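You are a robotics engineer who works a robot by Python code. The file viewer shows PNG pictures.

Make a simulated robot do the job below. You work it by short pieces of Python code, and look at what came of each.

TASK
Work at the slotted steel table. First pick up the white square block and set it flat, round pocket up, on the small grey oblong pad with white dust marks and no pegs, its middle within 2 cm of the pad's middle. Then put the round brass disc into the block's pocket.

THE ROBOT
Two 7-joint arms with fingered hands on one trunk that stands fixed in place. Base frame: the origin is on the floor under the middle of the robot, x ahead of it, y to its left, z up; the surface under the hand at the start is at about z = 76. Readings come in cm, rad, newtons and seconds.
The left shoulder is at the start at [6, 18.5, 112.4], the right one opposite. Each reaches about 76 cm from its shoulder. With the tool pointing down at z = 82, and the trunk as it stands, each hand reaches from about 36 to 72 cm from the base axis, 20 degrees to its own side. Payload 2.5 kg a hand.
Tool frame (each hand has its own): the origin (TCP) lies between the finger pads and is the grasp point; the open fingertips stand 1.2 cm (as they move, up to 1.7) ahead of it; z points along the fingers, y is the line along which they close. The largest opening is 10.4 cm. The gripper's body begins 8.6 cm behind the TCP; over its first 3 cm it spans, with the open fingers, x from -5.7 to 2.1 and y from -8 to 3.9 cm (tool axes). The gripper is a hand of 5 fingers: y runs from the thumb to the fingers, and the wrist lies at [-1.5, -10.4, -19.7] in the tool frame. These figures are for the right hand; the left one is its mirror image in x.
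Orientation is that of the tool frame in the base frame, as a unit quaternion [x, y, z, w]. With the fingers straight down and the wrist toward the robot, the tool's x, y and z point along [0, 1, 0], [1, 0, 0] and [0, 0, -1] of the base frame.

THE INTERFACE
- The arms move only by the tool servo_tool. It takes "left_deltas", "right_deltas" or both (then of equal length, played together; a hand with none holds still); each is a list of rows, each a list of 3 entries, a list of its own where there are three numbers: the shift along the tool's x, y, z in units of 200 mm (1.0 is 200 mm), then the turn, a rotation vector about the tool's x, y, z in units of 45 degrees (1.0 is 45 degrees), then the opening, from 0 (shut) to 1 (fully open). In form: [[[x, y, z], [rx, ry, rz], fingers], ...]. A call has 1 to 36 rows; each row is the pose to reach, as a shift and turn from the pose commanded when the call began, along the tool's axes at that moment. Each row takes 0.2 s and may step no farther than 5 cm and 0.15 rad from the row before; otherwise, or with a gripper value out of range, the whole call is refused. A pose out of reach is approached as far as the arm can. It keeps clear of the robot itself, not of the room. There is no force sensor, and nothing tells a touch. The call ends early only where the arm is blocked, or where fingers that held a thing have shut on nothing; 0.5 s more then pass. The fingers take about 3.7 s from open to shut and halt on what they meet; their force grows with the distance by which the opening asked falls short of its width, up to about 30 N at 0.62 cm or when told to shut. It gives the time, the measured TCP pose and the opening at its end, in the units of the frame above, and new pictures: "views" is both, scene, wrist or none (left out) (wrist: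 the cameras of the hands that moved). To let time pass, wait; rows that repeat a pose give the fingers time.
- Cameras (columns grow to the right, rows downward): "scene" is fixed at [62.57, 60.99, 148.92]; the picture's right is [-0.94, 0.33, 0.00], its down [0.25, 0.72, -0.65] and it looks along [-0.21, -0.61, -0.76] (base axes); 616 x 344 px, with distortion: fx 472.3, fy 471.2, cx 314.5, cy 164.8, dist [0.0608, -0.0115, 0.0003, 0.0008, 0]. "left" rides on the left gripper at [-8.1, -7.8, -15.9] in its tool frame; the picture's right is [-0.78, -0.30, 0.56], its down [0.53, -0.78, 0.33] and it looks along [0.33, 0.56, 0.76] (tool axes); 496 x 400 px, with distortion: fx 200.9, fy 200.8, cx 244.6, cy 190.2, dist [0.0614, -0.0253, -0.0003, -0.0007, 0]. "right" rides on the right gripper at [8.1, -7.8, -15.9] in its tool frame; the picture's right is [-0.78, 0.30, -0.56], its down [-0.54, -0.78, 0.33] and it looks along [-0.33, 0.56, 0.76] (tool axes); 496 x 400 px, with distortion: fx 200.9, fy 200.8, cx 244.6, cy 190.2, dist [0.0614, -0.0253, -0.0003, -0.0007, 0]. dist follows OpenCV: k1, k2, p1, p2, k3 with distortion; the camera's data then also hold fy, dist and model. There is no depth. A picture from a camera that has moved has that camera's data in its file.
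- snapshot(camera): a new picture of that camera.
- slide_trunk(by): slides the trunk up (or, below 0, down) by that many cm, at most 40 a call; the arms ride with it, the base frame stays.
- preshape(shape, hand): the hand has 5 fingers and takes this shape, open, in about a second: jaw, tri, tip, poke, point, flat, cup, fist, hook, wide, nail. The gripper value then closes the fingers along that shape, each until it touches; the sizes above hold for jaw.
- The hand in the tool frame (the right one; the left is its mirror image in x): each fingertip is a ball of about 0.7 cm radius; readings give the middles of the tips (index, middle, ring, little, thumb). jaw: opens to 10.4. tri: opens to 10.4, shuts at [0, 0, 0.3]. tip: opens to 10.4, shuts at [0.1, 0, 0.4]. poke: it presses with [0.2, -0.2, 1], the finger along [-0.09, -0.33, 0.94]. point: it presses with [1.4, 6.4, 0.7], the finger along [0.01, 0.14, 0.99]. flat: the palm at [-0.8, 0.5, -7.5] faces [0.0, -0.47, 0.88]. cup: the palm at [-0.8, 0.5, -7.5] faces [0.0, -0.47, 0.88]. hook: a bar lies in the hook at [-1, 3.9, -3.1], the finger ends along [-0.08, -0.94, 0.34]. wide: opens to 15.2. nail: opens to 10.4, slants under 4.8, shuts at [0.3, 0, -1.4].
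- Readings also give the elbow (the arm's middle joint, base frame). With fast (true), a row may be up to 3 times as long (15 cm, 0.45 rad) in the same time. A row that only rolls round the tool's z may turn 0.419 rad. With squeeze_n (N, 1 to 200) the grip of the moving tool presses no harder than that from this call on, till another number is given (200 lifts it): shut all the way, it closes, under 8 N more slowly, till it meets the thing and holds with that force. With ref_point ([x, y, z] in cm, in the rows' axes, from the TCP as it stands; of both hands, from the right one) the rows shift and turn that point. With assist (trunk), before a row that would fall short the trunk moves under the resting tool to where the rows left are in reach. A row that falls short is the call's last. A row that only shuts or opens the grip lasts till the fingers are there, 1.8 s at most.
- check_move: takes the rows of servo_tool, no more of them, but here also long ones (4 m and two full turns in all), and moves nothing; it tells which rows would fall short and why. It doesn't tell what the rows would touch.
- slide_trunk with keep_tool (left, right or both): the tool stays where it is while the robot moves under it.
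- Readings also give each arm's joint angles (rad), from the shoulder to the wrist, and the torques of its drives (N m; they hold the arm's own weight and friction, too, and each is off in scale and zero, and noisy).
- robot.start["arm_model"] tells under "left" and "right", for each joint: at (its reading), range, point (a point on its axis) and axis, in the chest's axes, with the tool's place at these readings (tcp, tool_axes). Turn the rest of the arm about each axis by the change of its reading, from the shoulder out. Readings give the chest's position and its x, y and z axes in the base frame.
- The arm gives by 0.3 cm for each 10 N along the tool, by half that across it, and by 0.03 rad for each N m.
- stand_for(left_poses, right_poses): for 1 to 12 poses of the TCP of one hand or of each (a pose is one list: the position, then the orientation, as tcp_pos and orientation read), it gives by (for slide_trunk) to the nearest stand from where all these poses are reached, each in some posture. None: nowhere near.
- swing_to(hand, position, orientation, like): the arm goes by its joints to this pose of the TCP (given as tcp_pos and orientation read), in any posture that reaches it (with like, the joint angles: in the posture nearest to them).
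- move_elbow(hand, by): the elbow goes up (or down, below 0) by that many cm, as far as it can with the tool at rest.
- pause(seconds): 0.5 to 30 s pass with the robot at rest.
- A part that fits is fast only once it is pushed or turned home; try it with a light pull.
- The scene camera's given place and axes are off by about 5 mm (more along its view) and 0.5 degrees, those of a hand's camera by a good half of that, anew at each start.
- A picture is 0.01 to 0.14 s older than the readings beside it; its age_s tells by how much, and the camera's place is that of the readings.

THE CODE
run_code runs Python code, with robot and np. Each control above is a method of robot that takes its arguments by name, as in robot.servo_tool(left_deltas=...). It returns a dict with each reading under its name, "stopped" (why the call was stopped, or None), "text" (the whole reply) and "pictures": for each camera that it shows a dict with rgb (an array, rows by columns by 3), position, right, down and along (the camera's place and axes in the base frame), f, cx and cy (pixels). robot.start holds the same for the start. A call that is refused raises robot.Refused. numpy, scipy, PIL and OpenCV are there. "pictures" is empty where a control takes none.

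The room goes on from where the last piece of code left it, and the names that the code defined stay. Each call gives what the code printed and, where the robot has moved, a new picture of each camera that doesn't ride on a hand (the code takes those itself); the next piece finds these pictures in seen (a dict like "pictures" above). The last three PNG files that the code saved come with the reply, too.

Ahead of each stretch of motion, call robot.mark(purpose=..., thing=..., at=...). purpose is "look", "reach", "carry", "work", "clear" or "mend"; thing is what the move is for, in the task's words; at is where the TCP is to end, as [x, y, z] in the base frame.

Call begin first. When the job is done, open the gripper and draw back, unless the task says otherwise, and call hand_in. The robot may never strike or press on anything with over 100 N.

Request:
begin()

```text
The code runs in /workdir/runs/start0.
time: 0.0
left_tcp_pos: [39.59, 35.5, 108.71]
left_orientation: [0.707, 0.707, 0.0, 0.0]
left_grip_width: 10.37
left_shape: jaw
left_fingertips: [[-0.6, 5.8, 0.25], [1.11, 5.89, 0.34], [2.74, 6.04, -0.03], [4.25, 5.75, -1.97], [0.05, -5.9, 0.16]]
left_joint angles: [0.309, 1.822, 0.126, 1.922, 1.724, -1.286, 0.387]
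left_joint torques: [5.59, 7.2, 4.51, -2.14, -0.19, 0.66, 0.02]
left_elbow: [5.77, 44.5, 119.64]
right_tcp_pos: [51.77, -11.94, 97.83]
right_orientation: [0.707, 0.708, 0.0, 0.001]
right_grip_width: 10.37
right_shape: jaw
right_fingertips: [[0.59, 5.75, 0.26], [-1.08, 5.82, 0.37], [-2.74, 5.9, 0.03], [-4.28, 5.72, -1.95], [-0.06, -5.85, 0.28]]
right_joint angles: [1.368, 0.679, -1.122, 1.805, -2.213, 1.571, -2.168]
right_joint torques: [10.97, 0.97, 4.84, 1.61, -0.73, -0.46, 0.14]
right_elbow: [28.14, -34.0, 108.61]
trunk travel left (down, up): [-51.9, 42.1]
chest position: [0.02, -0.01, 112.36]
chest axes: [[1.0, -0.0002, 0.0], [0.0002, 1.0, 0.0], [0.0, 0.0, 1.0]]
at 0 s; pictures: scene
```

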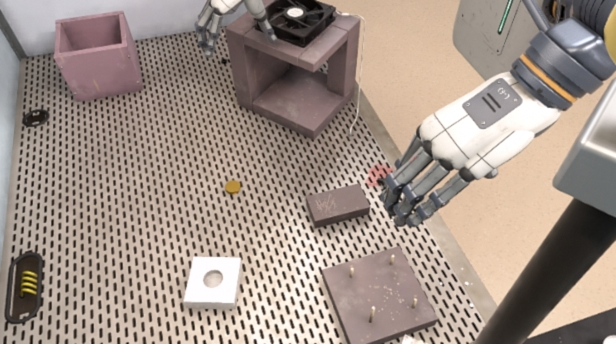

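```python
from PIL import Image
import cv2
print(robot.start.keys())
P={}
for c in ['scene','left','right']:
    r=robot.snapshot(camera=c)
    P[c]=r['pictures'][c]
    print(c,{k:v for k,v in P[c].items() if k!='rgb'})
    im=Image.fromarray(P[c]['rgb'])
    s=3 if c=='scene' else 2
    im.resize((im.width*s,im.height*s),Image.LANCZOS).save(f'{c}0.png')
print(robot.start['arm_model'])
```

```text
dict_keys(['stopped', 'text', 'time', 'left_tcp_pos', 'left_orientation', 'left_grip_width', 'left_shape', 'left_fingertips', 'left_joint angles', 'left_joint torques', 'left_elbow', 'right_tcp_pos', 'right_orientation', 'right_grip_width', 'right_shape', 'right_fingertips', 'right_joint angles', 'right_joint torques', 'right_elbow', 'trunk travel left (down, up)', 'chest position', 'chest axes', 'pictures', 'arm_model'])
scene {'position': array([ 62.57,  60.99, 148.92]), 'right': array([-0.9445,  0.3285,  0.    ]), 'down': array([ 0.2501,  0.719 , -0.6484]), 'along': array([-0.213 , -0.6124, -0.7613]), 'f': 472.3, 'cx': 314.5, 'cy': 164.8, 'fy': 471.2, 'dist': array([ 0.0608, -0.0115,  0.0003,  0.0008,  0.    ]), 'model': 'radial', 'age_s': 0.1}
left {'position': array([ 31.75,  27.67, 124.55]), 'right': array([-0.2971, -0.7749, -0.558 ]), 'down': array([-0.7759,  0.5365, -0.3317]), 'along': array([ 0.5564,  0.3344, -0.7606]), 'f': 200.9, 'cx': 244.6, 'cy': 190.2, 'fy': 200.8, 'dist': array([ 0.0614, -0.0253, -0.0003, -0.0007,  0.    ]), 'model': 'radial', 'age_s': 0.111}
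right {'position': array([ 43.86,  -3.82, 113.87]), 'right': array([ 0.2963, -0.7764,  0.5563]), 'down': array([-0.7765, -0.5349, -0.333 ]), 'along': array([ 0.556 , -0.3333, -0.7614]), 'f': 200.9, 'cx': 244.6, 'cy': 190.2, 'fy': 200.8, 'dist': array([ 0.0614, -0.0253, -0.0003, -0.0007,  0.    ]), 'model': 'radial', 'age_s': 0.105}
{'left': {'at': [0.3098, 1.82177, 0.12497, 1.92213, 1.72386, -1.28631, 0.38781], 'range': [[-1.15192, 2.96706], [-0.40143, 2.56563], [-2.56563, 2.56563], [0.03491, 2.51327], [-2.86234, 2.86234], [-2.00713, 2.00713], [-3.00197, 3.00197]], 'point': [[6.0, 12.62, 0.0], [6.0, 18.5, 0.0], [5.39, 26.35, 1.92], [5.77, 44.59, 7.22], [13.57, 43.38, 10.53], [29.11, 36.97, 16.02], [32.42, 36.97, 11.63]], 'axis': [[0.0, -1.0, 0.0], [0.9524, 0.0, 0.3048], [0.0757, -0.9687, -0.2365], [0.4116, 0.2463, -0.8774], [-0.8788, 0.3624, -0.3105], [-0.3014, -0.9259, -0.2276], [-0.6018, -0.0005, 0.7986]], 'slides': [False, False, False, False, False, False, False], 'tcp': [39.55, 35.48, -3.7], 'tool_axes': [[-0.0007, 1.0, 0.0], [1.0, 0.0007, 0.0], [0.0, 0.0, -1.0]]}, 'right': {'at': [1.36781, 0.67928, -1.12207, 1.8038, -2.21343, 1.57115, -2.16787], 'range': [[-1.15192, 2.96706], [-0.40143, 2.56563], [-2.56563, 2.56563], [0.03491, 2.51327], [-2.86234, 2.86234], [-2.00713, 2.00713], [-3.00197, 3.00197]], 'point': [[6.0, -12.62, 0.0], [6.0, -18.5, 0.0], [12.17, -23.59, -1.27], [27.86, -34.06, -3.61], [33.37, -28.08, -0.96], [41.3, -13.46, 5.03], [44.61, -13.45, 0.64]], 'axis': [[0.0, -1.0, 0.0], [-0.2016, 0.0, -0.9795], [0.762, -0.6283, -0.1568], [-0.0854, -0.3376, 0.9374], [0.4486, 0.8271, 0.3387], [-0.661, 0.5621, -0.4972], [0.6014, 0.0005, -0.7989]], 'slides': [False, False, False, False, False, False, False], 'tcp': [51.73, -11.95, -14.7], 'tool_axes': [[-0.0005, 1.0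, 0.0003], [1.0, 0.0005, -0.0005], [-0.0005, 0.0003, -1.0]]}}
at 0 s; pictures: scene0.png, left0.png, right0.png
```

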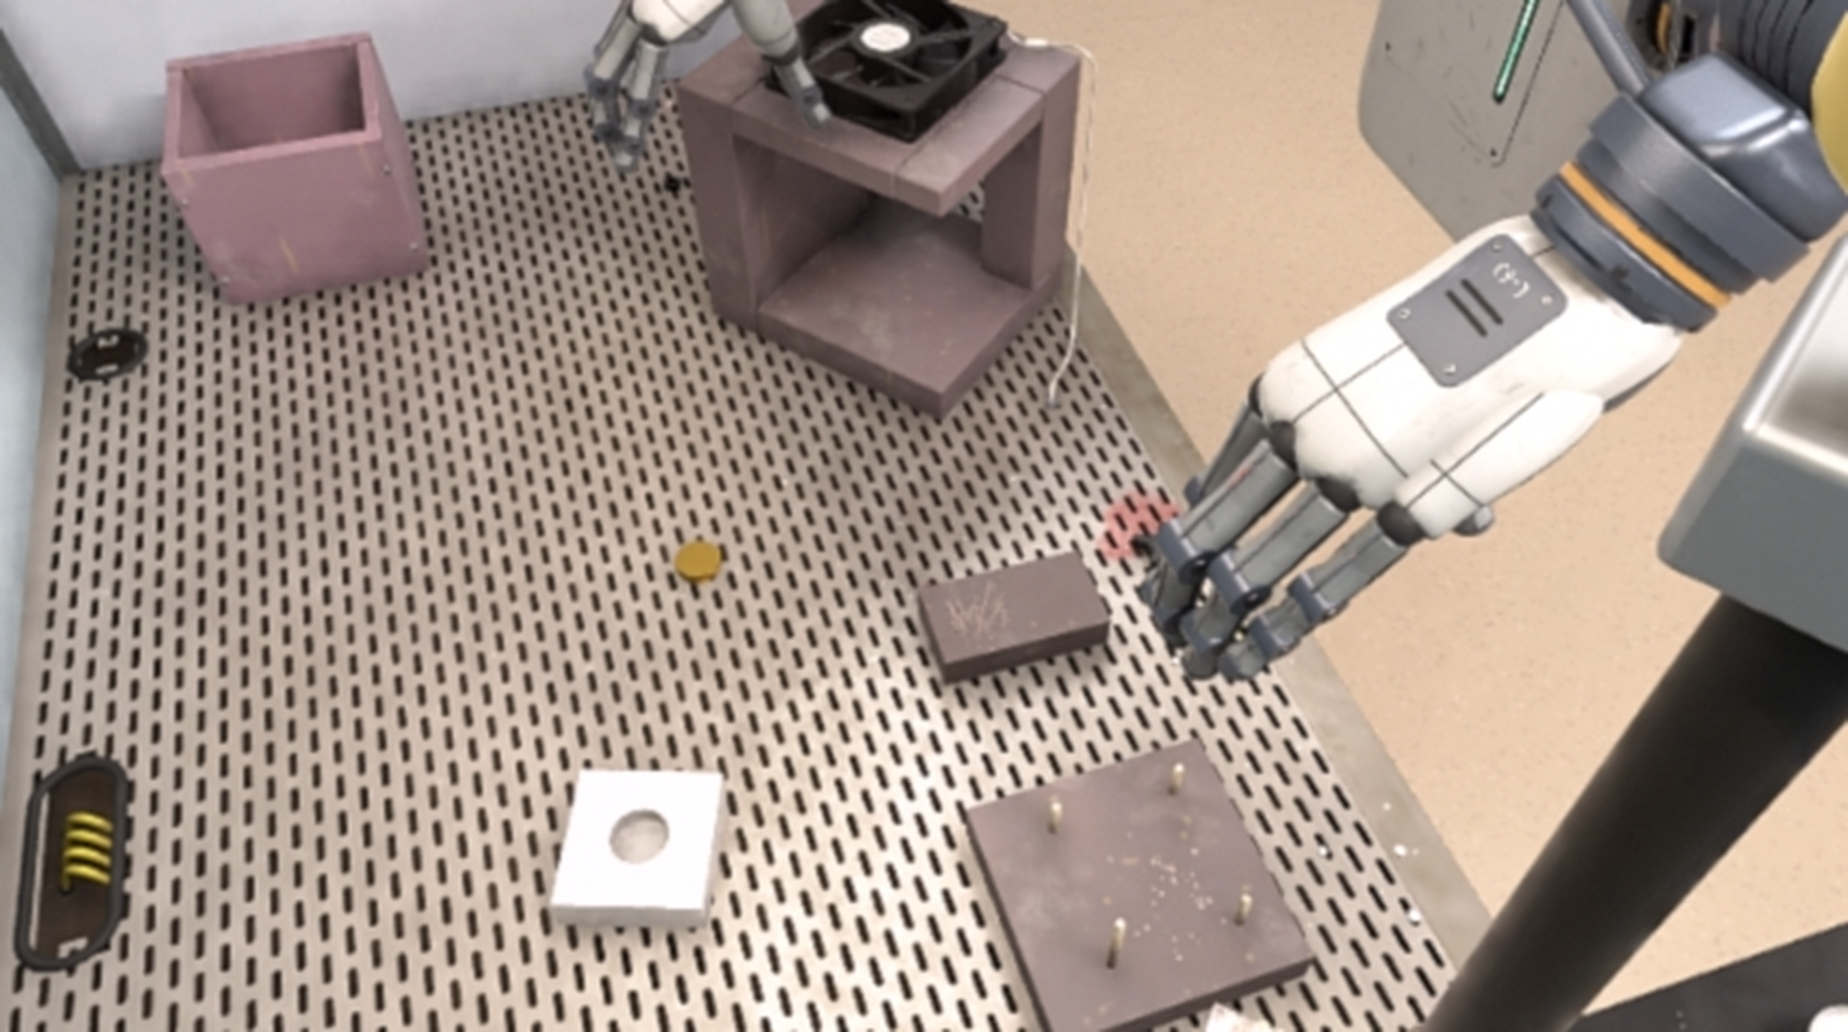

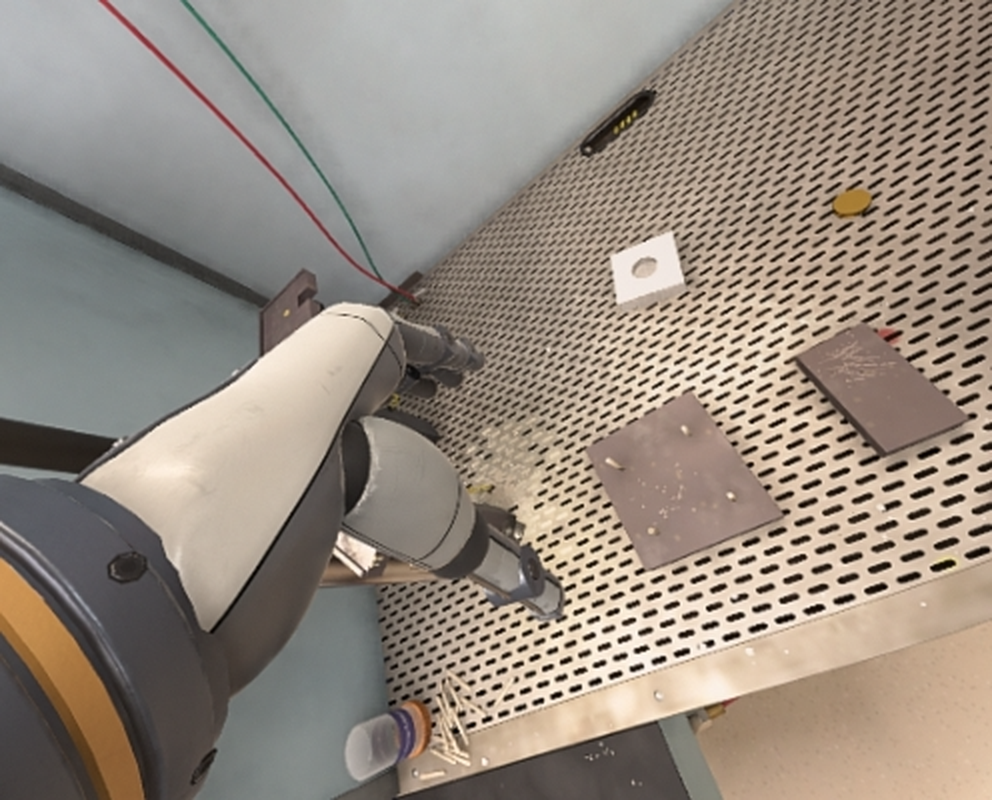

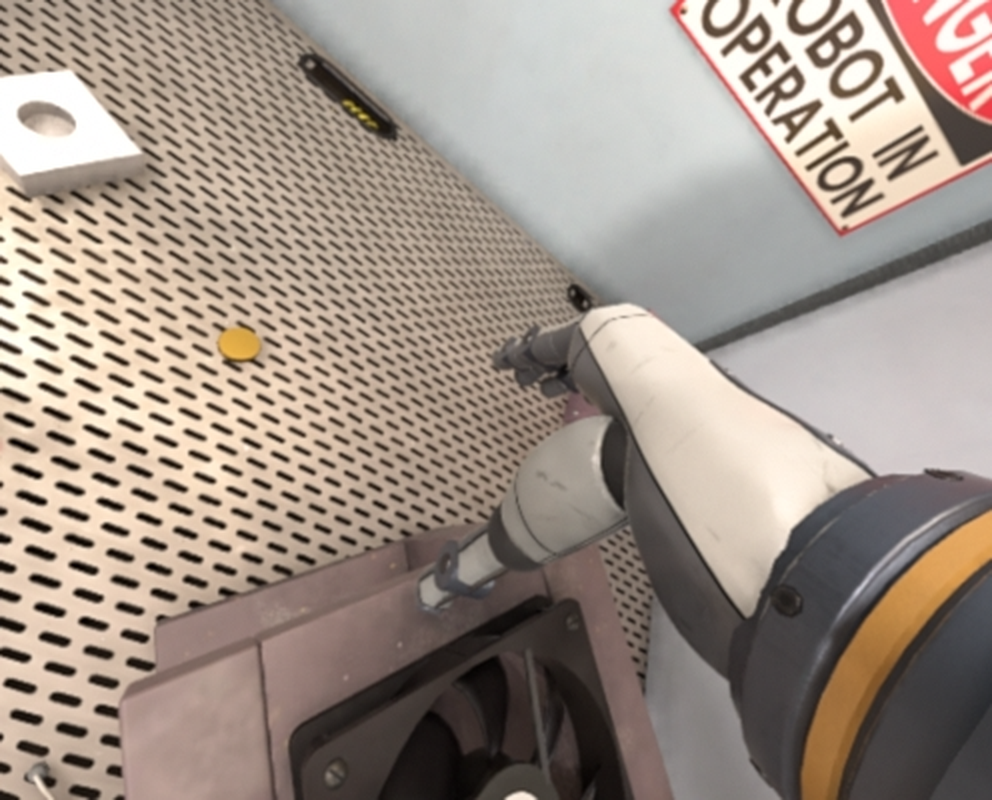

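```python
from PIL import ImageDraw
def ray(p,u,v):
    K=np.array([[p['f'],0,p['cx']],[0,p['fy'],p['cy']],[0,0,1]])
    x=cv2.undistortPoints(np.array([[[u,v]]],float),K,np.array(p['dist']))[0,0]
    d=p['right']*x[0]+p['down']*x[1]+p['along']
    return np.array(p['position']),d/np.linalg.norm(d)
def onz(p,u,v,z):
    o,d=ray(p,u,v); return o+d*(z-o[2])/d[2]
def proj(p,X):
    X=np.atleast_2d(X)-p['position']
    c=np.stack([X@p['right'],X@p['down'],X@p['along']],1)
    K=np.array([[p['f'],0,p['cx']],[0,p['fy'],p['cy']],[0,0,1]])
    return cv2.projectPoints(c,np.zeros(3),np.zeros(3),K,np.array(p['dist']))[0][:,0]
def tri(obs):
    A=np.zeros((3,3));b=np.zeros(3);R=[]
    for p,u,v in obs:
        o,d=ray(p,u,v);M=np.eye(3)-np.outer(d,d);A+=M;b+=M@o;R.append((o,M))
    X=np.linalg.solve(A,b)
    return X,[float(np.linalg.norm(M@(X-o))) for o,M in R]
def crop(p,u0,v0,u1,v1,s=10,grid=10,pts=None):
    rgb=p['rgb'] if isinstance(p,dict) else p
    im=Image.fromarray(rgb).crop((u0,v0,u1,v1)).resize(((u1-u0)*s,(v1-v0)*s),Image.BICUBIC)
    d=ImageDraw.Draw(im)
    if grid:
        for u in range((u0//grid+1)*grid,u1,grid):
            x=(u-u0+.5)*s; d.line([x,0,x,8],fill=(0,0,255)); d.text((x+2,8),str(u),fill=(0,0,255))
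            for v in range((v0//grid+1)*grid,v1,grid):
                y=(v-v0+.5)*s; d.line([x-2,y,x+2,y],fill=(0,255,255)); d.line([x,y-2,x,y+2],fill=(0,255,255))
        for v in range((v0//grid+1)*grid,v1,grid):
            y=(v-v0+.5)*s; d.line([0,y,8,y],fill=(0,0,255)); d.text((10,y-5),str(v),fill=(0,0,255))
    if pts is not None:
        for u,v in pts:
            x=(u-u0+.5)*s;y=(v-v0+.5)*s; d.ellipse([x-2,y-2,x+2,y+2],fill=(255,0,0))
    return im
def cat(ims,name):
    W=sum(i.width for i in ims);H=max(i.height for i in ims)
    o=Image.new('RGB',(W,H));x=0
    for i in ims:o.paste(i,(x,0));x+=i.width
    o.save(name)
cat([crop(P['scene'],175,248,252,318,8),crop(P['left'],295,108,355,165,10),crop(P['right'],0,25,80,105,7)],'a.png')
cat([crop(P['scene'],298,176,380,236,10),crop(P['left'],390,155,490,235,8)],'b.png')
cat([crop(P['scene'],215,170,251,205,16),crop(P['left'],408,84,444,120,16),crop(P['right'],101,154,137,190,16)],'c.png')
```

```text
at 0 s; pictures: a.png, b.png, c.png
```

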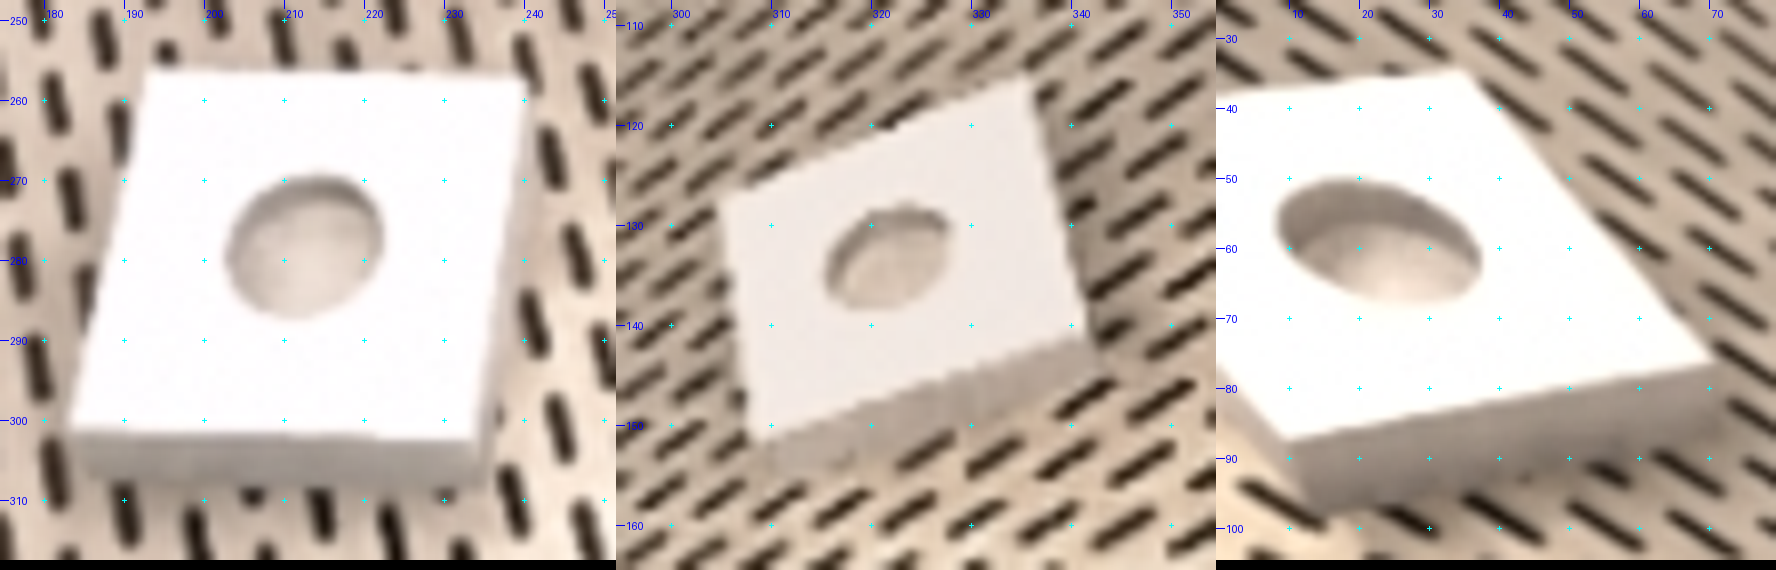

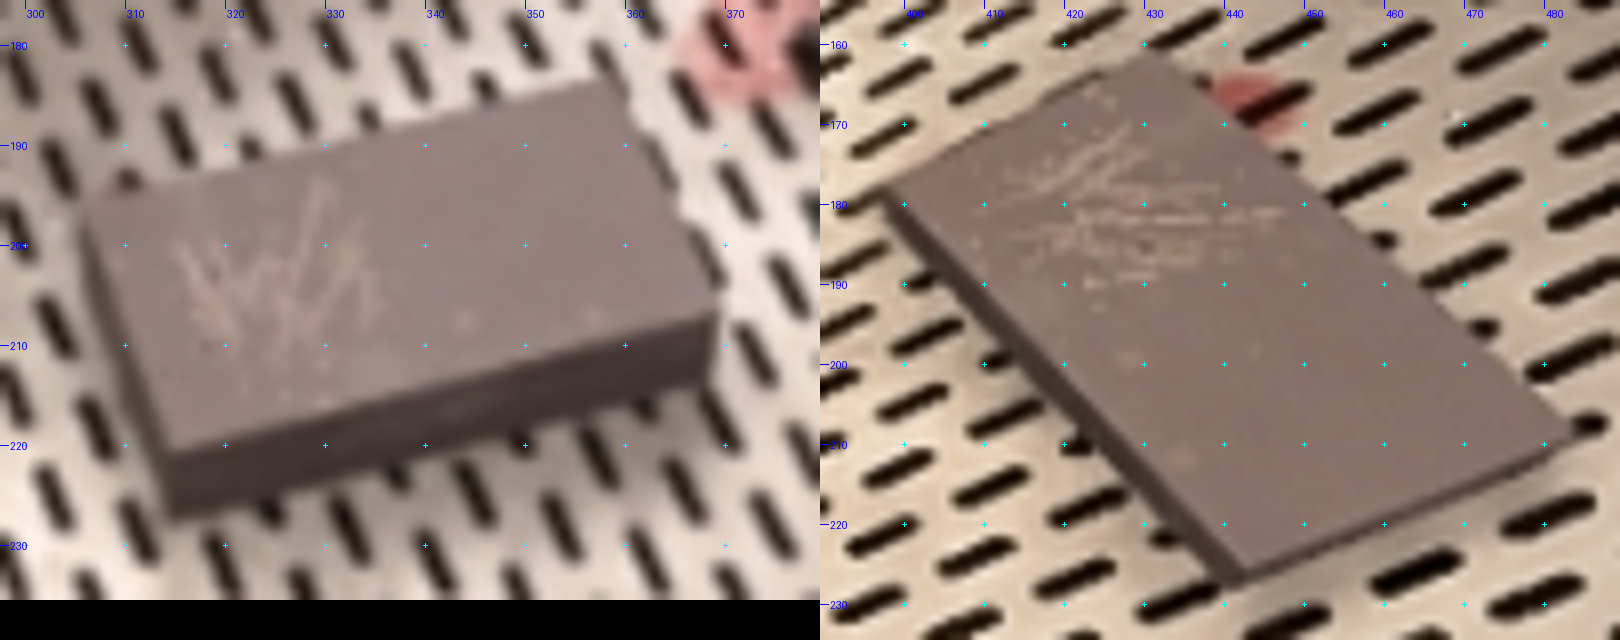

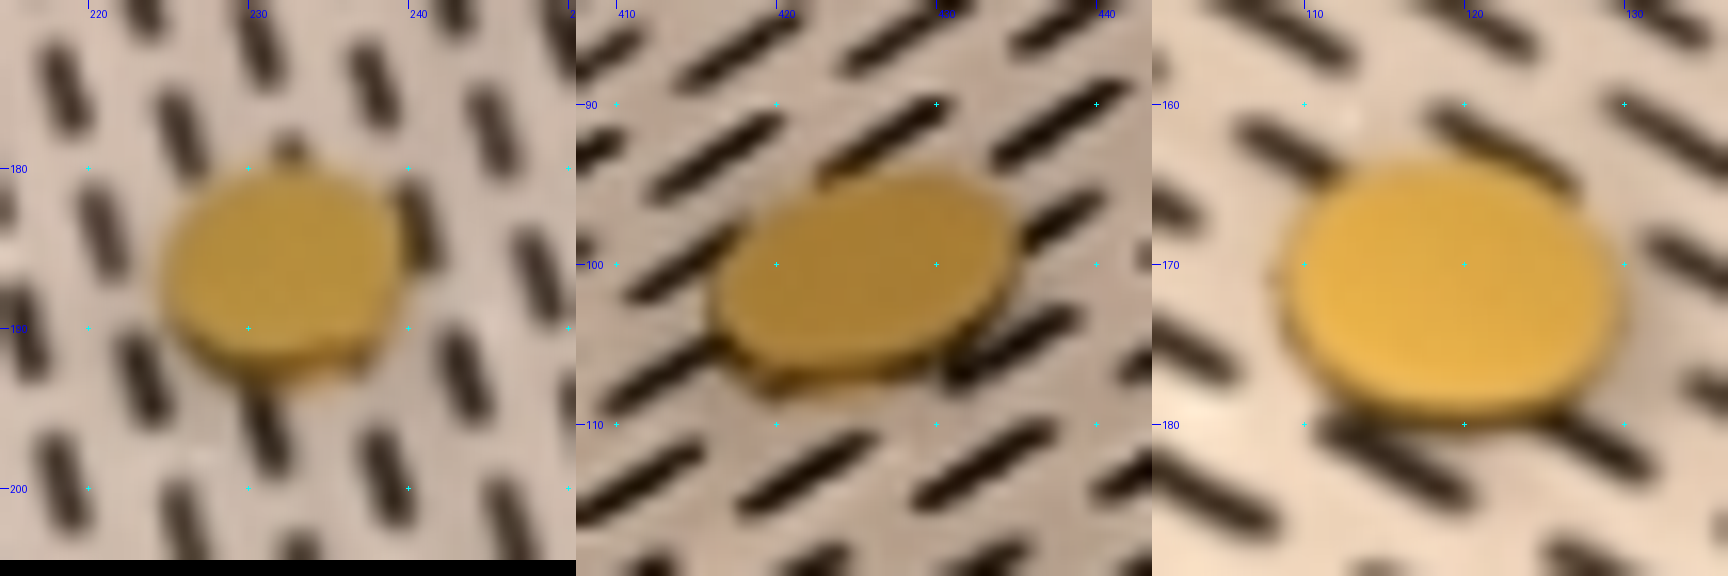

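```python
np.set_printoptions(precision=2,suppress=True)
S,L,Rr=P['scene'],P['left'],P['right']
obs={
'b+x-y':[(S,192.7,256.2),(L,335.5,114.8),(Rr,70.8,76.2)],
'b-x-y':[(S,240.3,256.8),(L,341.5,141),(Rr,9.3,87.3)],
'b-x+y':[(S,233.5,302.4),(L,308,151.8)],
'b+x+y':[(S,183,301),(L,304.5,127.8),(Rr,34.8,34.3)],
'pocket':[(S,212.5,278.2),(L,321.7,133.2),(Rr,22.8,59)],
'disc':[(S,232.1,185.7),(L,425.4,100.3),(Rr,119.2,171.2)],
'p+x-y':[(S,305.7,195.3),(L,431.5,160.7)],
'p-x-y':[(S,358,182.8),(L,484.5,208.3)],
'p-x+y':[(S,369.5,206.3),(L,442.8,226)],
'p+x+y':[(S,314.5,220.8),(L,397.8,177.7)],
}
X={}
for k,o in obs.items():
    X[k],e=tri(o);print(k,X[k],np.array(e))
for a,b in [('b+x-y','b-x-y'),('b-x-y','b-x+y'),('b-x+y','b+x+y'),('b+x+y','b+x-y'),('p+x-y','p-x-y'),('p-x-y','p-x+y'),('p-x+y','p+x+y'),('p+x+y','p+x-y')]:
    d=X[b]-X[a];print(a,b,np.linalg.norm(d),np.degrees(np.arctan2(d[1],d[0])))
print('block',np.mean([X[k] for k in X if k[0]=='b'],0),'pad',np.mean([X[k] for k in X if k[:2] in('p+','p-')],0))
# heights
for k,p in [('b-x-y',Rr),('b+x-y',Rr),('b-x+y',S),('p+x+y',S),('p-x+y',S)]:
    print(k,[proj(p,X[k]-[0,0,h])[0]-proj(p,X[k])[0] for h in (1,1.5,2,2.5)])
for p,uv in [(Rr,[(108.8,170.5),(129.7,172),(119,163.2),(120,179.2)]),(S,[(224.6,186.5),(239.8,185)])]:
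    q=[onz(p,*a,X['disc'][2]) for a in uv];print(q,np.linalg.norm(q[0]-q[1]))
for p,uv in [(Rr,[(8,56),(37.6,62)]),(S,[(202.5,279.5),(222.5,277)])]:
    q=[onz(p,*a,X['pocket'][2]) for a in uv];print(q,np.linalg.norm(q[0]-q[1]))
```

```text
b+x-y [68.71 16.75 78.51] [0.08 0.1  0.03]
b-x-y [61.26 19.54 78.46] [0.13 0.2  0.1 ]
b-x+y [64.02 27.04 78.57] [0.13 0.13]
b+x+y [71.42 24.19 78.55] [0.13 0.19 0.09]
pocket [66.38 21.83 78.56] [0.06 0.09 0.03]
disc [59.22  2.82 76.82] [0.07 0.08 0.1 ]
p+x-y [46.85 10.97 78.58] [0.06 0.06]
p-x-y [36.45 11.09 78.21] [0. 0.]
p-x+y [36.55 16.89 78.21] [0.06 0.06]
p+x+y [47.1  16.62 78.27] [0.05 0.05]
b+x-y b-x-y 7.961425336694228 159.5045605582541
b-x-y b-x+y 7.992128226360715 69.73350266716373
b-x+y b+x+y 7.9264588693338744 -21.052494814596262
b+x+y b+x-y 7.914525567247923 -110.0095099879709
p+x-y p-x-y 10.409117081486617 179.36586437387655
p-x-y p-x+y 5.806543042394505 89.05779136480015
p-x+y p+x+y 10.552778070450088 -1.45170321370364
p+x+y p+x-y 5.667659269283686 -92.46083575827639
block [66.35 21.88 78.52] pad [41.74 13.89 78.32]
b-x-y [array([2.01, 4.92]), array([2.99, 7.29]), array([3.95, 9.61]), array([ 4.9 , 11.87])]
b+x-y [array([0.54, 4.54]), array([0.8 , 6.74]), array([1.05, 8.89]), array([ 1.3 , 10.99])]
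b-x+y [array([0.81, 2.73]), array([1.2 , 4.07]), array([1.6 , 5.41]), array([1.99, 6.72])]
p+x+y [array([-0. ,  3.1]), array([-0.  ,  4.63]), array([-0.  ,  6.15]), array([-0.  ,  7.65])]
p-x+y [array([-0.48,  3.15]), array([-0.72,  4.71]), array([-0.95,  6.25]), array([-1.18,  7.78])]
[array([58.54,  3.97, 76.82]), array([60.13,  1.51, 76.82]), array([60.56,  3.61, 76.82]), array([58.16,  1.91, 76.82])] 2.925396730828194
[array([60.56,  2.5 , 76.82]), array([57.72,  3.1 , 76.82])] 2.9044134952624985
[array([65.43, 23.03, 78.56]), array([67.42, 20.56, 78.56])] 3.1743559445318037
[array([67.94, 21.45, 78.56]), array([64.82, 22.09, 78.56])] 3.183995136345628
at 0 s; pictures: none, as the robot has not moved
```

```python
from scipy.spatial.transform import Rotation as Rot, Slerp
from scipy.interpolate import PchipInterpolator
R0=Rot.from_matrix(np.array([[0,1,0],[1,0,0],[0,0,-1]],float).T)
def Rz(deg): return Rot.from_euler('z',deg,degrees=True)*R0
cmd={'p':np.array(robot.start['left_tcp_pos'],float),'R':Rot.from_quat(robot.start['left_orientation']),'g':1.0}
def rows_of(poses):
    out=[]
    for p,R,g in poses:
        d=cmd['R'].inv().apply(np.array(p)-cmd['p'])/20
        rv=(cmd['R'].inv()*R).as_rotvec()/(np.pi/4)
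        out.append([d.tolist(),rv.tolist(),float(g)])
    return out
def bez(ctrl,t):
    c=[np.array(x,float) for x in ctrl]
    while len(c)>1: c=[(1-t)*a+t*b for a,b in zip(c[:-1],c[1:])]
    return c[0]
def path(ctrl,R1,g1,n,r0=0,r1=1):
    ctrl=[cmd['p']]+list(ctrl)
    ts=np.linspace(0,1,400);pts=np.array([bez(ctrl,t) for t in ts])
    s=np.r_[0,np.cumsum(np.linalg.norm(np.diff(pts,axis=0),axis=1))];s=s/max(s[-1],1e-9)
    sl=Slerp([0,1],Rot.concatenate([cmd['R'],R1]))
    out=[]
    for i in range(1,n+1):
        u=0.5-0.5*np.cos(np.pi*i/n)
        p=np.array([np.interp(u,s,pts[:,k]) for k in range(3)]) if i<n else pts[-1]
        w=float(np.clip((u-r0)/(r1-r0),0,1))
        out.append((p,sl(w),cmd['g']+(g1-cmd['g'])*u))
    return out
last=None
def go(poses,**kw):
    global last
    r=robot.servo_tool(left_deltas=rows_of(poses),**kw)
    cmd['p'],cmd['R'],cmd['g']=np.array(poses[-1][0],float),poses[-1][1],poses[-1][2]
    last=r;show(r);return r
def show(r):
    print('stopped',r['stopped'],'t',r['time'])
    for k in ['left_tcp_pos','left_orientation','left_grip_width','left_fingertips','left_joint angles','left_joint torques','left_elbow','chest position']: print(' ',k,r.get(k))
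    print('  cmd',cmd['p'],'rot err deg',np.degrees((Rot.from_quat(r['left_orientation'])*cmd['R'].inv()).as_rotvec()))
B=np.array([66.35,21.86,78.52]);PAD=np.array([41.74,13.89,78.3]);D=np.array([59.22,2.82,76.82])
ps=path([[B[0]-4,B[1]+2,100],[B[0],B[1],85]],Rz(-20.5),1,16)+[([B[0],B[1],81],Rz(-20.5),1),([B[0],B[1],78],Rz(-20.5),1),([B[0],B[1],83],Rz(-20.5),1),([PAD[0],PAD[1],84],Rz(-1),1),([PAD[0],PAD[1],80],Rz(-1),1),([PAD[0],PAD[1],86],Rz(-1),1),([D[0],D[1],84],Rz(-20),1),([D[0],D[1],76.3],Rz(-20),1),([D[0],D[1],84],Rz(-20),1),([PAD[0],PAD[1],81],Rz(-20),1)]
print(robot.check_move(left_deltas=rows_of(ps))['text'])
print(robot.stand_for(left_poses=[list(map(float,p))+R.as_quat().tolist() for p,R,g in ps[15:]])['text'])
```

```text
left hand would fall short: row 11, 12, 13, 14, 15, 16, 17, 18, 19, 20, 23, 24, 25, 26 (row 11: joint 1, 2 at its end (1 is at the shoulder); short by 0.5 cm and 0.0 rad; another posture of the arm reaches the last pose; with assist the robot looks for a place from which the rows are in reach)
left fingertips at the last pose, as now bent (base frame): [[47.0, 11.3, 80.7], [47.6, 12.9, 80.6], [48.3, 14.5, 81.0], [48.5, 16.0, 82.9], [36.2, 15.9, 80.8]]
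by: None
at 0 s; pictures: scene
```

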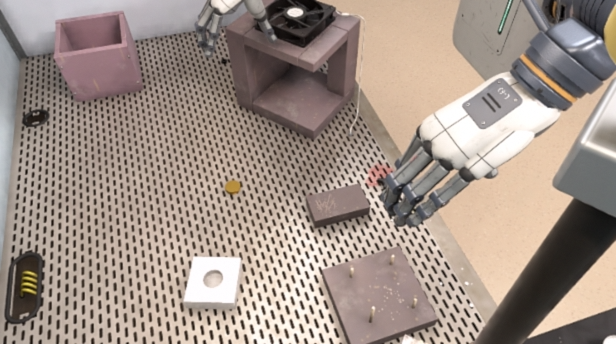

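```python
from scipy.optimize import least_squares
AM=robot.start['arm_model']
def fk(q,side='left',chest=np.array([0,0,112.4])):
    m=AM[side];R=np.eye(3);t=np.zeros(3);pts=[]
    for i in range(7):
        p=np.array(m['point'][i]);a=np.array(m['axis'][i]);a=a/np.linalg.norm(a)
        pts.append(R@p+t+chest)
        Ri=Rot.from_rotvec(a*(q[i]-m['at'][i])).as_matrix()
        t=t+R@(p-Ri@p);R=R@Ri
    return R@np.array(m['tcp'])+t+chest,R@np.array(m['tool_axes']).T,pts
def ik(p,R,q0,side='left',cz=112.4,w=0.02):
    rg=np.array(AM[side]['range']);ch=np.array([0,0,cz])
    def f(q):
        a,b,_=fk(q,side,ch)
        return np.r_[a-p,20*(Rot.from_matrix(b)*R.inv()).as_rotvec(),w*(q-q0)]
    s=least_squares(f,np.clip(q0,rg[:,0]+.031,rg[:,1]-.031),bounds=(rg[:,0]+.03,rg[:,1]-.03))
    return s.x,np.linalg.norm(s.fun[:6])
qL=np.array(robot.start['left_joint angles'])
rng=np.random.default_rng(0)
for name,p in [('block',[66.35,21.86,78]),('pad',[41.74,13.89,80]),('disc',[59.2,2.8,78])]:
  for yaw in (-20.5,):
    for cz in (112.4,105,100):
        q,e=ik(np.array(p),Rz(yaw),qL,cz=cz)
        print(name,yaw,cz,q,round(e,2),fk(q,chest=np.array([0,0,cz]))[2][3], 'wrist',fk(q,chest=np.array([0,0,cz]))[2][5])
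    print(robot.stand_for(left_poses=[p+Rz(yaw).as_quat().tolist()])['text'])
```

```text
block -20.5 112.4 [ 1.22  0.19 -0.46  0.15  0.9  -0.79 -0.68] 0.5 [ 31.68  22.7  104.92] wrist [56.41 26.72 97.7 ]
block -20.5 105 [ 1.24  0.33 -0.7   0.51  1.   -1.02 -0.4 ] 0.0 [31.03 25.97 97.89] wrist [57.09 26.92 97.72]
block -20.5 100 [ 1.3   0.36 -0.71  0.6   0.99 -1.13 -0.34] 0.0 [31.2  26.82 94.63] wrist [57.09 26.92 97.72]
by: None
pad -20.5 112.4 [ 0.36  0.8  -0.64  2.12  0.58 -1.24  0.51] 0.0 [14.48 37.13 94.69] wrist [32.49 18.95 99.72]
pad -20.5 105 [ 0.57  0.85 -0.62  2.23  0.77 -1.44  0.57] 0.0 [17.48 38.02 90.17] wrist [32.49 18.95 99.72]
pad -20.5 100 [-0.78  2.27  0.63  2.25  1.11 -0.68  1.19] 0.0 [ 20.03  38.36 111.9 ] wrist [32.49 18.95 99.72]
by: 0.0
disc -20.5 112.4 [ 0.91  0.18 -0.86  1.08  0.56 -1.04  0.3 ] 0.0 [27.91 21.79 96.85] wrist [49.95  7.86 97.72]
disc -20.5 105 [ 1.03  0.23 -0.88  1.22  0.65 -1.22  0.35] 0.0 [29.5  23.15 92.39] wrist [49.95  7.86 97.72]
disc -20.5 100 [-1.12  2.54  0.88  1.7   1.23 -0.46  1.04] 7.69 [ 27.33  32.61 108.86] wrist [43.83 15.36 98.35]
by: -10.0
at 0 s; pictures: scene
```

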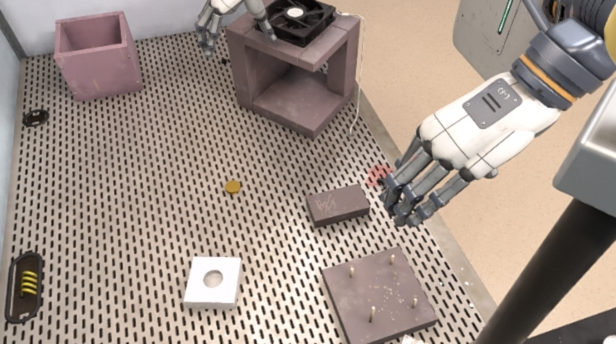

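```python
def Rt(yaw,tx=0,ty=0): return Rz(yaw)*Rot.from_euler('x',tx,degrees=True)*Rot.from_euler('y',ty,degrees=True)
print(Rt(0,-5).as_matrix())
qd=np.array([1.1,0.5,-0.8,0.8,1.0,-1.0,-0.2])
for yaw,tx,ty in [(-20.5,-2,0),(-20.5,-3,0),(-20.5,-4,0),(-20.5,-5,0),(-20.5,-6,0),(-20.5,-8,0),(-20.5,-10,0),(-20.5,0,8),(-20.5,0,-8),(69.5,0,-20),(69.5,0,-30),(-110.5,0,30),(-110.5,0,45)]:
    p=[66.35,21.86,78];R=Rt(yaw,tx,ty)
    q,e=ik(np.array(p),R,qd)
    print(yaw,tx,ty,q,round(e,2),'wrist',fk(q)[2][5],robot.stand_for(left_poses=[p+R.as_quat().tolist()])['text'])
for ctrl in ([[50,28,92],[60,24,88]],[[42,30,92],[56,24,88]],[[42,22,95],[56,22,88]]):
  for tx in (0,-4,-6):
    R=Rt(-20.5,tx)
    ps=path(ctrl+[[B[0],B[1],84]],R,1,16)+[([B[0],B[1],81],R,1),([B[0],B[1],78],R,1)]
    print(ctrl,tx,robot.check_move(left_deltas=rows_of(ps))['text'])
# fan housing
print(tri([(S,313.5,64.5),(Rr,61,345)]))
```

```text
[[ 0.    1.    0.09]
 [ 1.    0.    0.  ]
 [ 0.    0.09 -1.  ]]
-20.5 -2 0 [ 1.22  0.21 -0.62  0.15  1.1  -0.76 -0.7 ] 0.16 wrist [56.25 27.09 97.34] by: None
-20.5 -3 0 [ 1.2   0.23 -0.68  0.2   1.15 -0.76 -0.68] 0.0 wrist [56.14 27.27 97.15] by: None
-20.5 -4 0 [ 1.14  0.28 -0.7   0.34  1.14 -0.76 -0.61] 0.0 wrist [55.83 27.39 96.94] by: None
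-20.5 -5 0 [ 1.11  0.3  -0.71  0.41  1.14 -0.76 -0.57] 0.0 wrist [55.52 27.5  96.73] by: None
-20.5 -6 0 [ 1.09  0.33 -0.71  0.46  1.14 -0.75 -0.55] 0.0 wrist [55.22 27.62 96.52] by: -10.0
-20.5 -8 0 [ 1.04  0.36 -0.71  0.54  1.15 -0.73 -0.53] 0.0 wrist [54.62 27.84 96.07] by: -10.0
-20.5 -10 0 [ 1.    0.39 -0.7   0.61  1.15 -0.7  -0.52] 0.0 wrist [54.04 28.06 95.61] by: -10.0
-20.5 0 8 [ 1.14  0.28 -0.85  0.45  0.96 -0.78 -0.38] 0.0 wrist [56.13 24.33 97.74] by: None
-20.5 0 -8 [ 1.21  0.23 -0.51  0.15  1.11 -0.83 -0.71] 1.56 wrist [55.95 28.73 97.38] by: None
69.5 0 -20 [ 1.07  0.16 -0.92  0.6   0.16 -1.17  1.83] 0.0 wrist [55.06 14.94 96.02] by: -10.0
69.5 0 -30 [ 0.87  0.23 -0.69  0.87 -0.07 -1.13  1.9 ] 0.0 wrist [52.24 15.99 94.33] by: -20.0
-110.5 0 30 [ 1.23  0.32 -1.14  0.15  2.03 -1.18 -2.53] 5.12 wrist [55.07 31.83 96.91] by: None
-110.5 0 45 [ 1.18  0.36 -1.23  0.15  2.35 -1.13 -2.81] 3.54 wrist [53.49 33.73 94.02] by: None
[[50, 28, 92], [60, 24, 88]] 0 left hand would fall short: row 12, 13, 14, 15, 16, 17, 18 (row 12: joint 1, 2 at its end (1 is at the shoulder); short by 1.9 cm and 0.017 rad; the last pose is in reach with the trunk moved by -5.0 cm; with assist the robot looks for a place from which the rows are in reach)
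left fingertips at the last pose, as now bent (base frame): [[71.5, 19.3, 77.7], [72.2, 20.8, 77.6], [72.9, 22.4, 78.0], [73.2, 23.9, 79.9], [60.8, 23.9, 77.8]]
[[50, 28, 92], [60, 24, 88]] -4 left hand would fall short: row 12, 13, 14, 15, 16, 17, 18 (row 12: joint 1, 2 at its end (1 is at the shoulder); short by 1.3 cm and 0.017 rad; another posture of the arm reaches the last pose; with assist the robot looks for a place from which the rows are in reach)
left fingertips at the last pose, as now bent (base frame): [[71.6, 19.3, 78.1], [72.2, 20.8, 78.0], [72.9, 22.4, 78.4], [73.0, 23.9, 80.3], [60.8, 23.9, 77.4]]
[[50, 28, 92], [60, 24, 88]] -6 left hand would fall short: row 12, 13, 14, 15, 16, 17, 18 (row 12: joint 1, 2 at its end (1 is at the shoulder); short by 1.0 cm and 0.0 rad; another posture of the arm reaches the last pose; with assist the robot looks for a place from which the rows are in reach)
left fingertips at the last pose, as now bent (base frame): [[71.5, 19.3, 78.3], [72.2, 20.8, 78.2], [72.9, 22.4, 78.6], [72.9, 24.0, 80.5], [60.8, 23.9, 77.2]]
[[42, 30, 92], [56, 24, 88]] 0 left hand would fall short: row 12, 13, 14, 15, 16, 17, 18 (row 12: joint 1, 2 at its end (1 is at the shoulder); short by 1.7 cm and 0.017 rad; the last pose is in reach with the trunk moved by -5.0 cm; with assist the robot looks for a place from which the rows are in reach)
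left fingertips at the last pose, as now bent (base frame): [[71.5, 19.3, 77.7], [72.2, 20.8, 77.6], [72.9, 22.4, 78.0], [73.2, 23.9, 79.9], [60.8, 23.9, 77.8]]
[[42, 30, 92], [56, 24, 88]] -4 left hand would fall short: row 12, 13, 14, 15, 16, 17, 18 (row 12: joint 1, 2 at its end (1 is at the shoulder); short by 1.1 cm and 0.017 rad; another posture of the arm reaches the last pose; with assist the robot looks for a place from which the rows are in reach)
left fingertips at the last pose, as now bent (base frame): [[71.6, 19.3, 78.1], [72.2, 20.8, 78.0], [72.9, 22.4, 78.4], [73.0, 23.9, 80.3], [60.8, 23.9, 77.4]]
[[42, 30, 92], [56, 24, 88]] -6 left hand would fall short: row 12, 13, 14, 15, 16, 17, 18 (row 12: joint 1, 2 at its end (1 is at the shoulder); short by 0.9 cm and 0.0 rad; another posture of the arm reaches the last pose; with assist the robot looks for a place from which the rows are in reach)
left fingertips at the last pose, as now bent (base frame): [[71.5, 19.3, 78.3], [72.2, 20.8, 78.2], [72.9, 22.4, 78.6], [72.9, 24.0, 80.5], [60.8, 23.9, 77.2]]
[[42, 22, 95], [56, 22, 88]] 0 left hand would fall short: row 12, 13, 14, 15, 16, 17, 18 (row 12: joint 1, 2 at its end (1 is at the shoulder); short by 1.7 cm and 0.017 rad; the last pose is in reach with the trunk moved by -5.0 cm; with assist the robot looks for a place from which the rows are in reach)
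left fingertips at the last pose, as now bent (base frame): [[71.5, 19.3, 77.7], [72.2, 20.8, 77.6], [72.9, 22.4, 78.0], [73.2, 23.9, 79.9], [60.8, 23.9, 77.8]]
[[42, 22, 95], [56, 22, 88]] -4 left hand would fall short: row 12, 13, 14, 15, 16, 17, 18 (row 12: joint 1, 2 at its end (1 is at the shoulder); short by 1.0 cm and 0.0 rad; another posture of the arm reaches the last pose; with assist the robot looks for a place from which the rows are in reach)
left fingertips at the last pose, as now bent (base frame): [[71.6, 19.3, 78.1], [72.2, 20.8, 78.0], [72.9, 22.4, 78.4], [73.0, 23.9, 80.3], [60.8, 23.9, 77.4]]
[[42, 22, 95], [56, 22, 88]] -6 left hand would fall short: row 12, 13, 14, 15, 16, 17, 18 (row 12: joint 1, 2 at its end (1 is at the shoulder); short by 0.8 cm and 0.0 rad; another posture of the arm reaches the last pose; with assist the robot looks for a place from which the rows are in reach)
left fingertips at the last pose, as now bent (base frame): [[71.5, 19.3, 78.3], [72.2, 20.8, 78.2], [72.9, 22.4, 78.6], [72.9, 24.0, 80.5], [60.8, 23.9, 77.2]]
(array([40.24, -4.36, 95.69]), [0.20089020189753973, 0.2008902018975436])
at 0 s; pictures: scene
```

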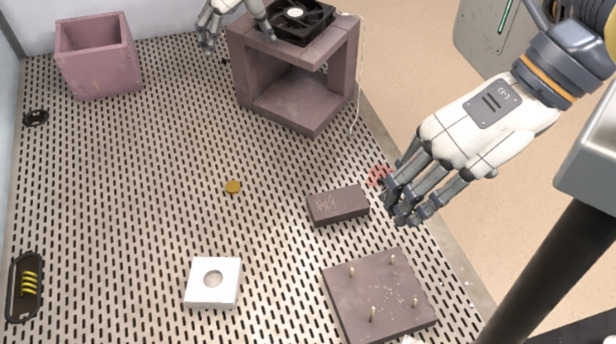

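```python
for uv in [(313.5,64.5),(227,27),(360,19)]: print('stand top',onz(S,*uv,95.7))
for uv in [(314,138),(239,104),(355,97)]: print('stand foot',onz(S,*uv,76.2))
print('fan',tri([(S,303,36),(Rr,147,361)]))
qR=np.array(robot.start['right_joint angles']);q=qR.copy()
for cz in (112.4,110,107.4,105,102.4):
    q,e=ik(np.array(robot.start['right_tcp_pos']),Rz(0),q,'right',cz)
    print(cz,q,round(e,3),fk(q,'right',np.array([0,0,cz]))[2][3])
for uv in [(330,362),(220,392),(496,282),(200,365)]: print(onz(L,*uv,76.2))
for cz in (107.4,104.4,102.4):
  q=qd.copy()
  for name,p,R in [('pre',[66.35,21.86,85],Rz(-20.5)),('block',[66.35,21.86,78],Rz(-20.5)),('pad',[41.74,13.89,80],Rz(-1)),('disc',[59.2,2.8,78],Rz(-35)),('pocket',[41.74,13.89,82.5],Rz(-35))]:
    q,e=ik(np.array(p),R,q,cz=cz);print(cz,name,q,round(e,3),fk(q,chest=np.array([0,0,cz]))[2][3])
```

```text
stand top [40.03 -4.36 95.7 ]
stand top [ 52.19 -20.93  95.7 ]
stand top [ 26.55 -14.98  95.7 ]
stand foot [39.86 -4.62 76.2 ]
stand foot [ 52.43 -20.27  76.2 ]
stand foot [ 26.68 -13.84  76.2 ]
fan (array([41.01, -8.36, 99.26]), [0.35939752620743126, 0.35939752620744286])
112.4 [ 1.37  0.68 -1.12  1.8  -2.21  1.57 -2.17] 0.0 [ 27.9  -34.02 108.85]
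110 [ 1.42  0.66 -1.1   1.78 -2.17  1.62 -2.19] 0.0 [ 28.28 -33.7  107.6 ]
107.4 [ 1.48  0.64 -1.07  1.75 -2.13  1.66 -2.21] 0.0 [ 28.67 -33.26 106.31]
105 [ 1.53  0.62 -1.06  1.71 -2.1   1.71 -2.23] 0.0 [ 29.   -32.78 105.16]
102.4 [ 1.6   0.59 -1.04  1.66 -2.07  1.75 -2.26] 0.0 [ 29.31 -32.18 103.99]
[23.77 45.23 76.2 ]
[24.04 72.67 76.2 ]
[27.19 16.41 76.2 ]
[29.93 77.74 76.2 ]
107.4 pre [ 1.31  0.37 -0.78  0.59  1.05 -1.1  -0.33] 0.0 [ 31.14  27.08 102.17]
107.4 block [ 1.23  0.3  -0.76  0.42  1.08 -0.94 -0.46] 0.0 [ 31.17  25.29 100.12]
107.4 pad [ 0.39  0.58 -0.52  2.24  0.36 -1.69  0.72] 0.0 [16.4  32.57 86.74]
107.4 disc [ 0.92  0.13 -0.6   1.1   0.65 -1.2  -0.14] 0.0 [28.38 20.8  92.34]
107.4 pocket [ 0.4   0.62 -0.28  2.15  0.84 -1.57  0.07] 0.0 [16.49 33.65 87.57]
104.4 pre [ 1.37  0.38 -0.78  0.61  1.05 -1.16 -0.31] 0.0 [ 31.35  27.2  100.56]
104.4 block [ 1.25  0.35 -0.78  0.53  1.06 -1.01 -0.38] 0.0 [31.02 26.4  97.72]
104.4 pad [ 0.54  0.66 -0.59  2.27  0.48 -1.75  0.82] 0.0 [18.79 34.17 86.41]
104.4 disc [ 0.99  0.17 -0.68  1.14  0.73 -1.25 -0.07] 0.0 [29.29 21.93 91.03]
104.4 pocket [ 0.54  0.72 -0.36  2.17  0.95 -1.57  0.18] 0.0 [18.25 35.76 87.52]
102.4 pre [ 1.41  0.38 -0.78  0.6   1.05 -1.2  -0.3 ] 0.0 [31.52 27.11 99.63]
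102.4 block [ 1.28  0.36 -0.78  0.57  1.06 -1.06 -0.35] 0.0 [31.05 26.82 96.38]
102.4 pad [ 0.64  0.69 -0.61  2.29  0.56 -1.79  0.87] 0.0 [20.15 34.71 85.97]
102.4 disc [ 1.04  0.19 -0.71  1.16  0.77 -1.28 -0.04] 0.0 [29.83 22.41 90.17]
102.4 pocket [ 0.63  0.76 -0.4   2.18  1.02 -1.59  0.22] 0.0 [19.32 36.45 87.13]
at 0 s; pictures: none, as the robot has not moved
```

```python
robot.mark(purpose='reach',thing='white square block',at=[66.35,21.86,78.1])
r=robot.slide_trunk(by=-7,keep_tool='right');print(r['text'])
cmd['p']=np.array(r['left_tcp_pos'],float);cmd['R']=Rot.from_quat(r['left_orientation'])
R=Rz(-20.5)
for ctrl in ([[62,24,97]],[[50,28,92],[60,24,88]]):
    ps=path(ctrl+[[B[0],B[1],85]],R,1,16)+[([B[0],B[1],81],R,1),([B[0],B[1],78],R,1)]
    print(robot.check_move(left_deltas=rows_of(ps))['text'])
```

```text
time: 1.7
left_tcp_pos: [39.65, 35.45, 101.59]
left_orientation: [0.707, 0.707, 0.0, 0.0]
left_grip_width: 10.37
left_shape: jaw
left_fingertips: [[-0.6, 5.8, 0.25], [1.11, 5.89, 0.34], [2.74, 6.04, -0.03], [4.25, 5.75, -1.97], [0.05, -5.9, 0.16]]
left_joint angles: [0.316, 1.815, 0.115, 1.927, 1.717, -1.285, 0.389]
left_joint torques: [6.15, 6.84, 4.34, -1.68, -0.25, 0.72, 0.05]
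left_elbow: [5.7, 44.67, 112.62]
right_tcp_pos: [51.8, -11.92, 97.85]
right_orientation: [0.707, 0.708, 0.0, 0.001]
right_grip_width: 10.37
right_shape: jaw
right_fingertips: [[0.59, 5.75, 0.26], [-1.08, 5.82, 0.37], [-2.74, 5.9, 0.03], [-4.28, 5.72, -1.95], [-0.06, -5.85, 0.28]]
right_joint angles: [1.52, 0.63, -1.065, 1.723, -2.105, 1.689, -2.225]
right_joint torques: [10.79, 1.05, 4.5, 1.76, -0.78, -0.55, 0.19]
right_elbow: [28.94, -33.0, 105.72]
trunk travel left (down, up): [-44.9, 49.1]
chest position: [0.05, 0.12, 105.59]
chest axes: [[1.0, 0.0, -0.0001], [0.0, 1.0, 0.0], [0.0001, 0.0, 1.0]]
left hand would fall short: row 12, 13, 14, 15, 16, 17, 18 (row 12: joint 1, 2 at its end (1 is at the shoulder); short by 1.1 cm and 0.017 rad; another posture of the arm reaches the last pose; with assist the robot looks for a place from which the rows are in reach)
left fingertips at the last pose, as now bent (base frame): [[71.5, 19.3, 77.8], [72.2, 20.9, 77.7], [72.9, 22.4, 78.1], [73.1, 23.9, 80.0], [60.7, 24.0, 77.9]]
left hand would fall short: row 13, 14, 15, 16, 17, 18 (row 13: joint 1, 2 at its end (1 is at the shoulder); short by 1.6 cm and 0.017 rad; another posture of the arm reaches the last pose; with assist the robot looks for a place from which the rows are in reach)
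left fingertips at the last pose, as now bent (base frame): [[71.5, 19.3, 77.8], [72.2, 20.9, 77.7], [72.9, 22.4, 78.1], [73.1, 23.9, 80.0], [60.7, 24.0, 77.9]]
at 2 s; pictures: scene
```

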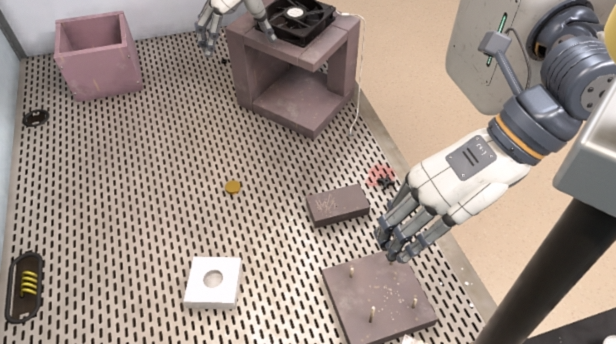

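```python
q0=np.array(r['left_joint angles']);ch=np.array([0,0,105.5])
qpre,e=ik(np.array([66.35,21.86,85]),Rz(-20.5),np.array([1.3,0.4,-0.9,0.6,1.1,-1.1,-0.3]),cz=105.5);print(qpre,e)
for t in np.linspace(0,1,11):
    a,b,pts=fk(q0+(qpre-q0)*t,chest=ch);print(round(t,1),a,'z',b[:,2],'elbow',pts[3],'wrist',pts[5])
```

```text
[ 1.36  0.4  -0.87  0.6   1.13 -1.12 -0.3 ] 2.3095355233931223e-06
0.0 [ 39.56  35.46 101.53] z [-0. -0. -1.] elbow [  5.79  44.64 112.53] wrist [ 29.14  36.97 121.26]
0.1 [ 42.01  38.57 100.65] z [ 0.07 -0.1  -0.99] elbow [  6.68  45.35 108.86] wrist [ 30.22  41.51 119.42]
0.2 [44.54 40.83 98.67] z [ 0.11 -0.18 -0.98] elbow [  8.34  45.47 105.43] wrist [ 31.89  45.   116.63]
0.3 [47.32 41.88 95.92] z [ 0.13 -0.25 -0.96] elbow [ 10.67  44.99 102.44] wrist [ 34.28  47.15 113.31]
0.4 [50.35 41.55 92.83] z [ 0.13 -0.3  -0.95] elbow [ 13.53  43.92 100.03] wrist [ 37.35  47.82 109.91]
0.5 [53.54 39.85 89.81] z [ 0.11 -0.32 -0.94] elbow [16.75 42.3  98.35] wrist [ 40.95  46.98 106.86]
0.6 [56.71 37.01 87.23] z [ 0.08 -0.32 -0.94] elbow [20.13 40.15 97.47] wrist [ 44.82  44.74 104.52]
0.7 [59.66 33.38 85.33] z [ 0.04 -0.29 -0.96] elbow [23.47 37.53 97.4 ] wrist [ 48.63  41.32 103.09]
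0.8 [62.28 29.38 84.27] z [ 0.01 -0.23 -0.97] elbow [26.55 34.5  98.11] wrist [ 52.11  37.01 102.67]
0.9 [64.5  25.42 84.14] z [-0.01 -0.13 -0.99] elbow [29.19 31.13 99.52] wrist [ 54.98  32.1  103.24]
1.0 [66.35 21.86 85.  ] z [ 0.  0. -1.] elbow [ 31.22  27.5  101.51] wrist [ 57.09  26.92 104.72]
at 2 s; pictures: none, as the robot has not moved
```

```python
r=robot.move_elbow(hand='left',by=-17);show(r)
R=Rz(-20.5)
ps=path([[62,24,97],[B[0],B[1],85]],R,1,16)+[([B[0],B[1],81],R,1),([B[0],B[1],78],R,1),([B[0],B[1],83],Rz(-20.5),1),([PAD[0],PAD[1],84],Rz(-1),1),([PAD[0],PAD[1],80],Rz(-1),1),([PAD[0],PAD[1],86],Rz(-1),1),([D[0],D[1],84],Rz(-35),1),([D[0],D[1],76],Rz(-35),1),([D[0],D[1],84],Rz(-35),1),([PAD[0],PAD[1],80],Rz(-35),1)]
print(robot.check_move(left_deltas=rows_of(ps))['text'])
```

```text
stopped None t 3.3
  left_tcp_pos [39.63, 35.44, 101.6]
  left_orientation [0.707, 0.707, 0.0, 0.0]
  left_grip_width 10.37
  left_fingertips [[-0.6, 5.8, 0.25], [1.11, 5.89, 0.34], [2.74, 6.04, -0.03], [4.25, 5.75, -1.97], [0.05, -5.9, 0.16]]
  left_joint angles [-0.26, 1.644, 0.834, 1.92, 1.588, -1.487, 0.405]
  left_joint torques [6.66, 7.95, 4.21, -1.35, -0.2, 0.75, 0.01]
  left_elbow [8.05, 45.3, 108.22]
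  chest position [-0.03, 0.01, 105.25]
  cmd [ 39.65  35.45 101.59] rot err deg [0. 0. 0.]
left hand would fall short: row 12, 13, 14, 15, 16, 17, 18, 19, 20, 23, 24, 25, 26 (row 12: joint 1, 2 at its end (1 is at the shoulder); short by 1.0 cm and 0.017 rad; another posture of the arm reaches the last pose; with assist the robot looks for a place from which the rows are in reach)
left fingertips at the last pose, as now bent (base frame): [[46.1, 10.1, 79.8], [47.1, 11.4, 79.7], [48.2, 12.8, 80.1], [48.8, 14.2, 82.0], [36.8, 17.3, 79.9]]
at 3 s; pictures: scene
```

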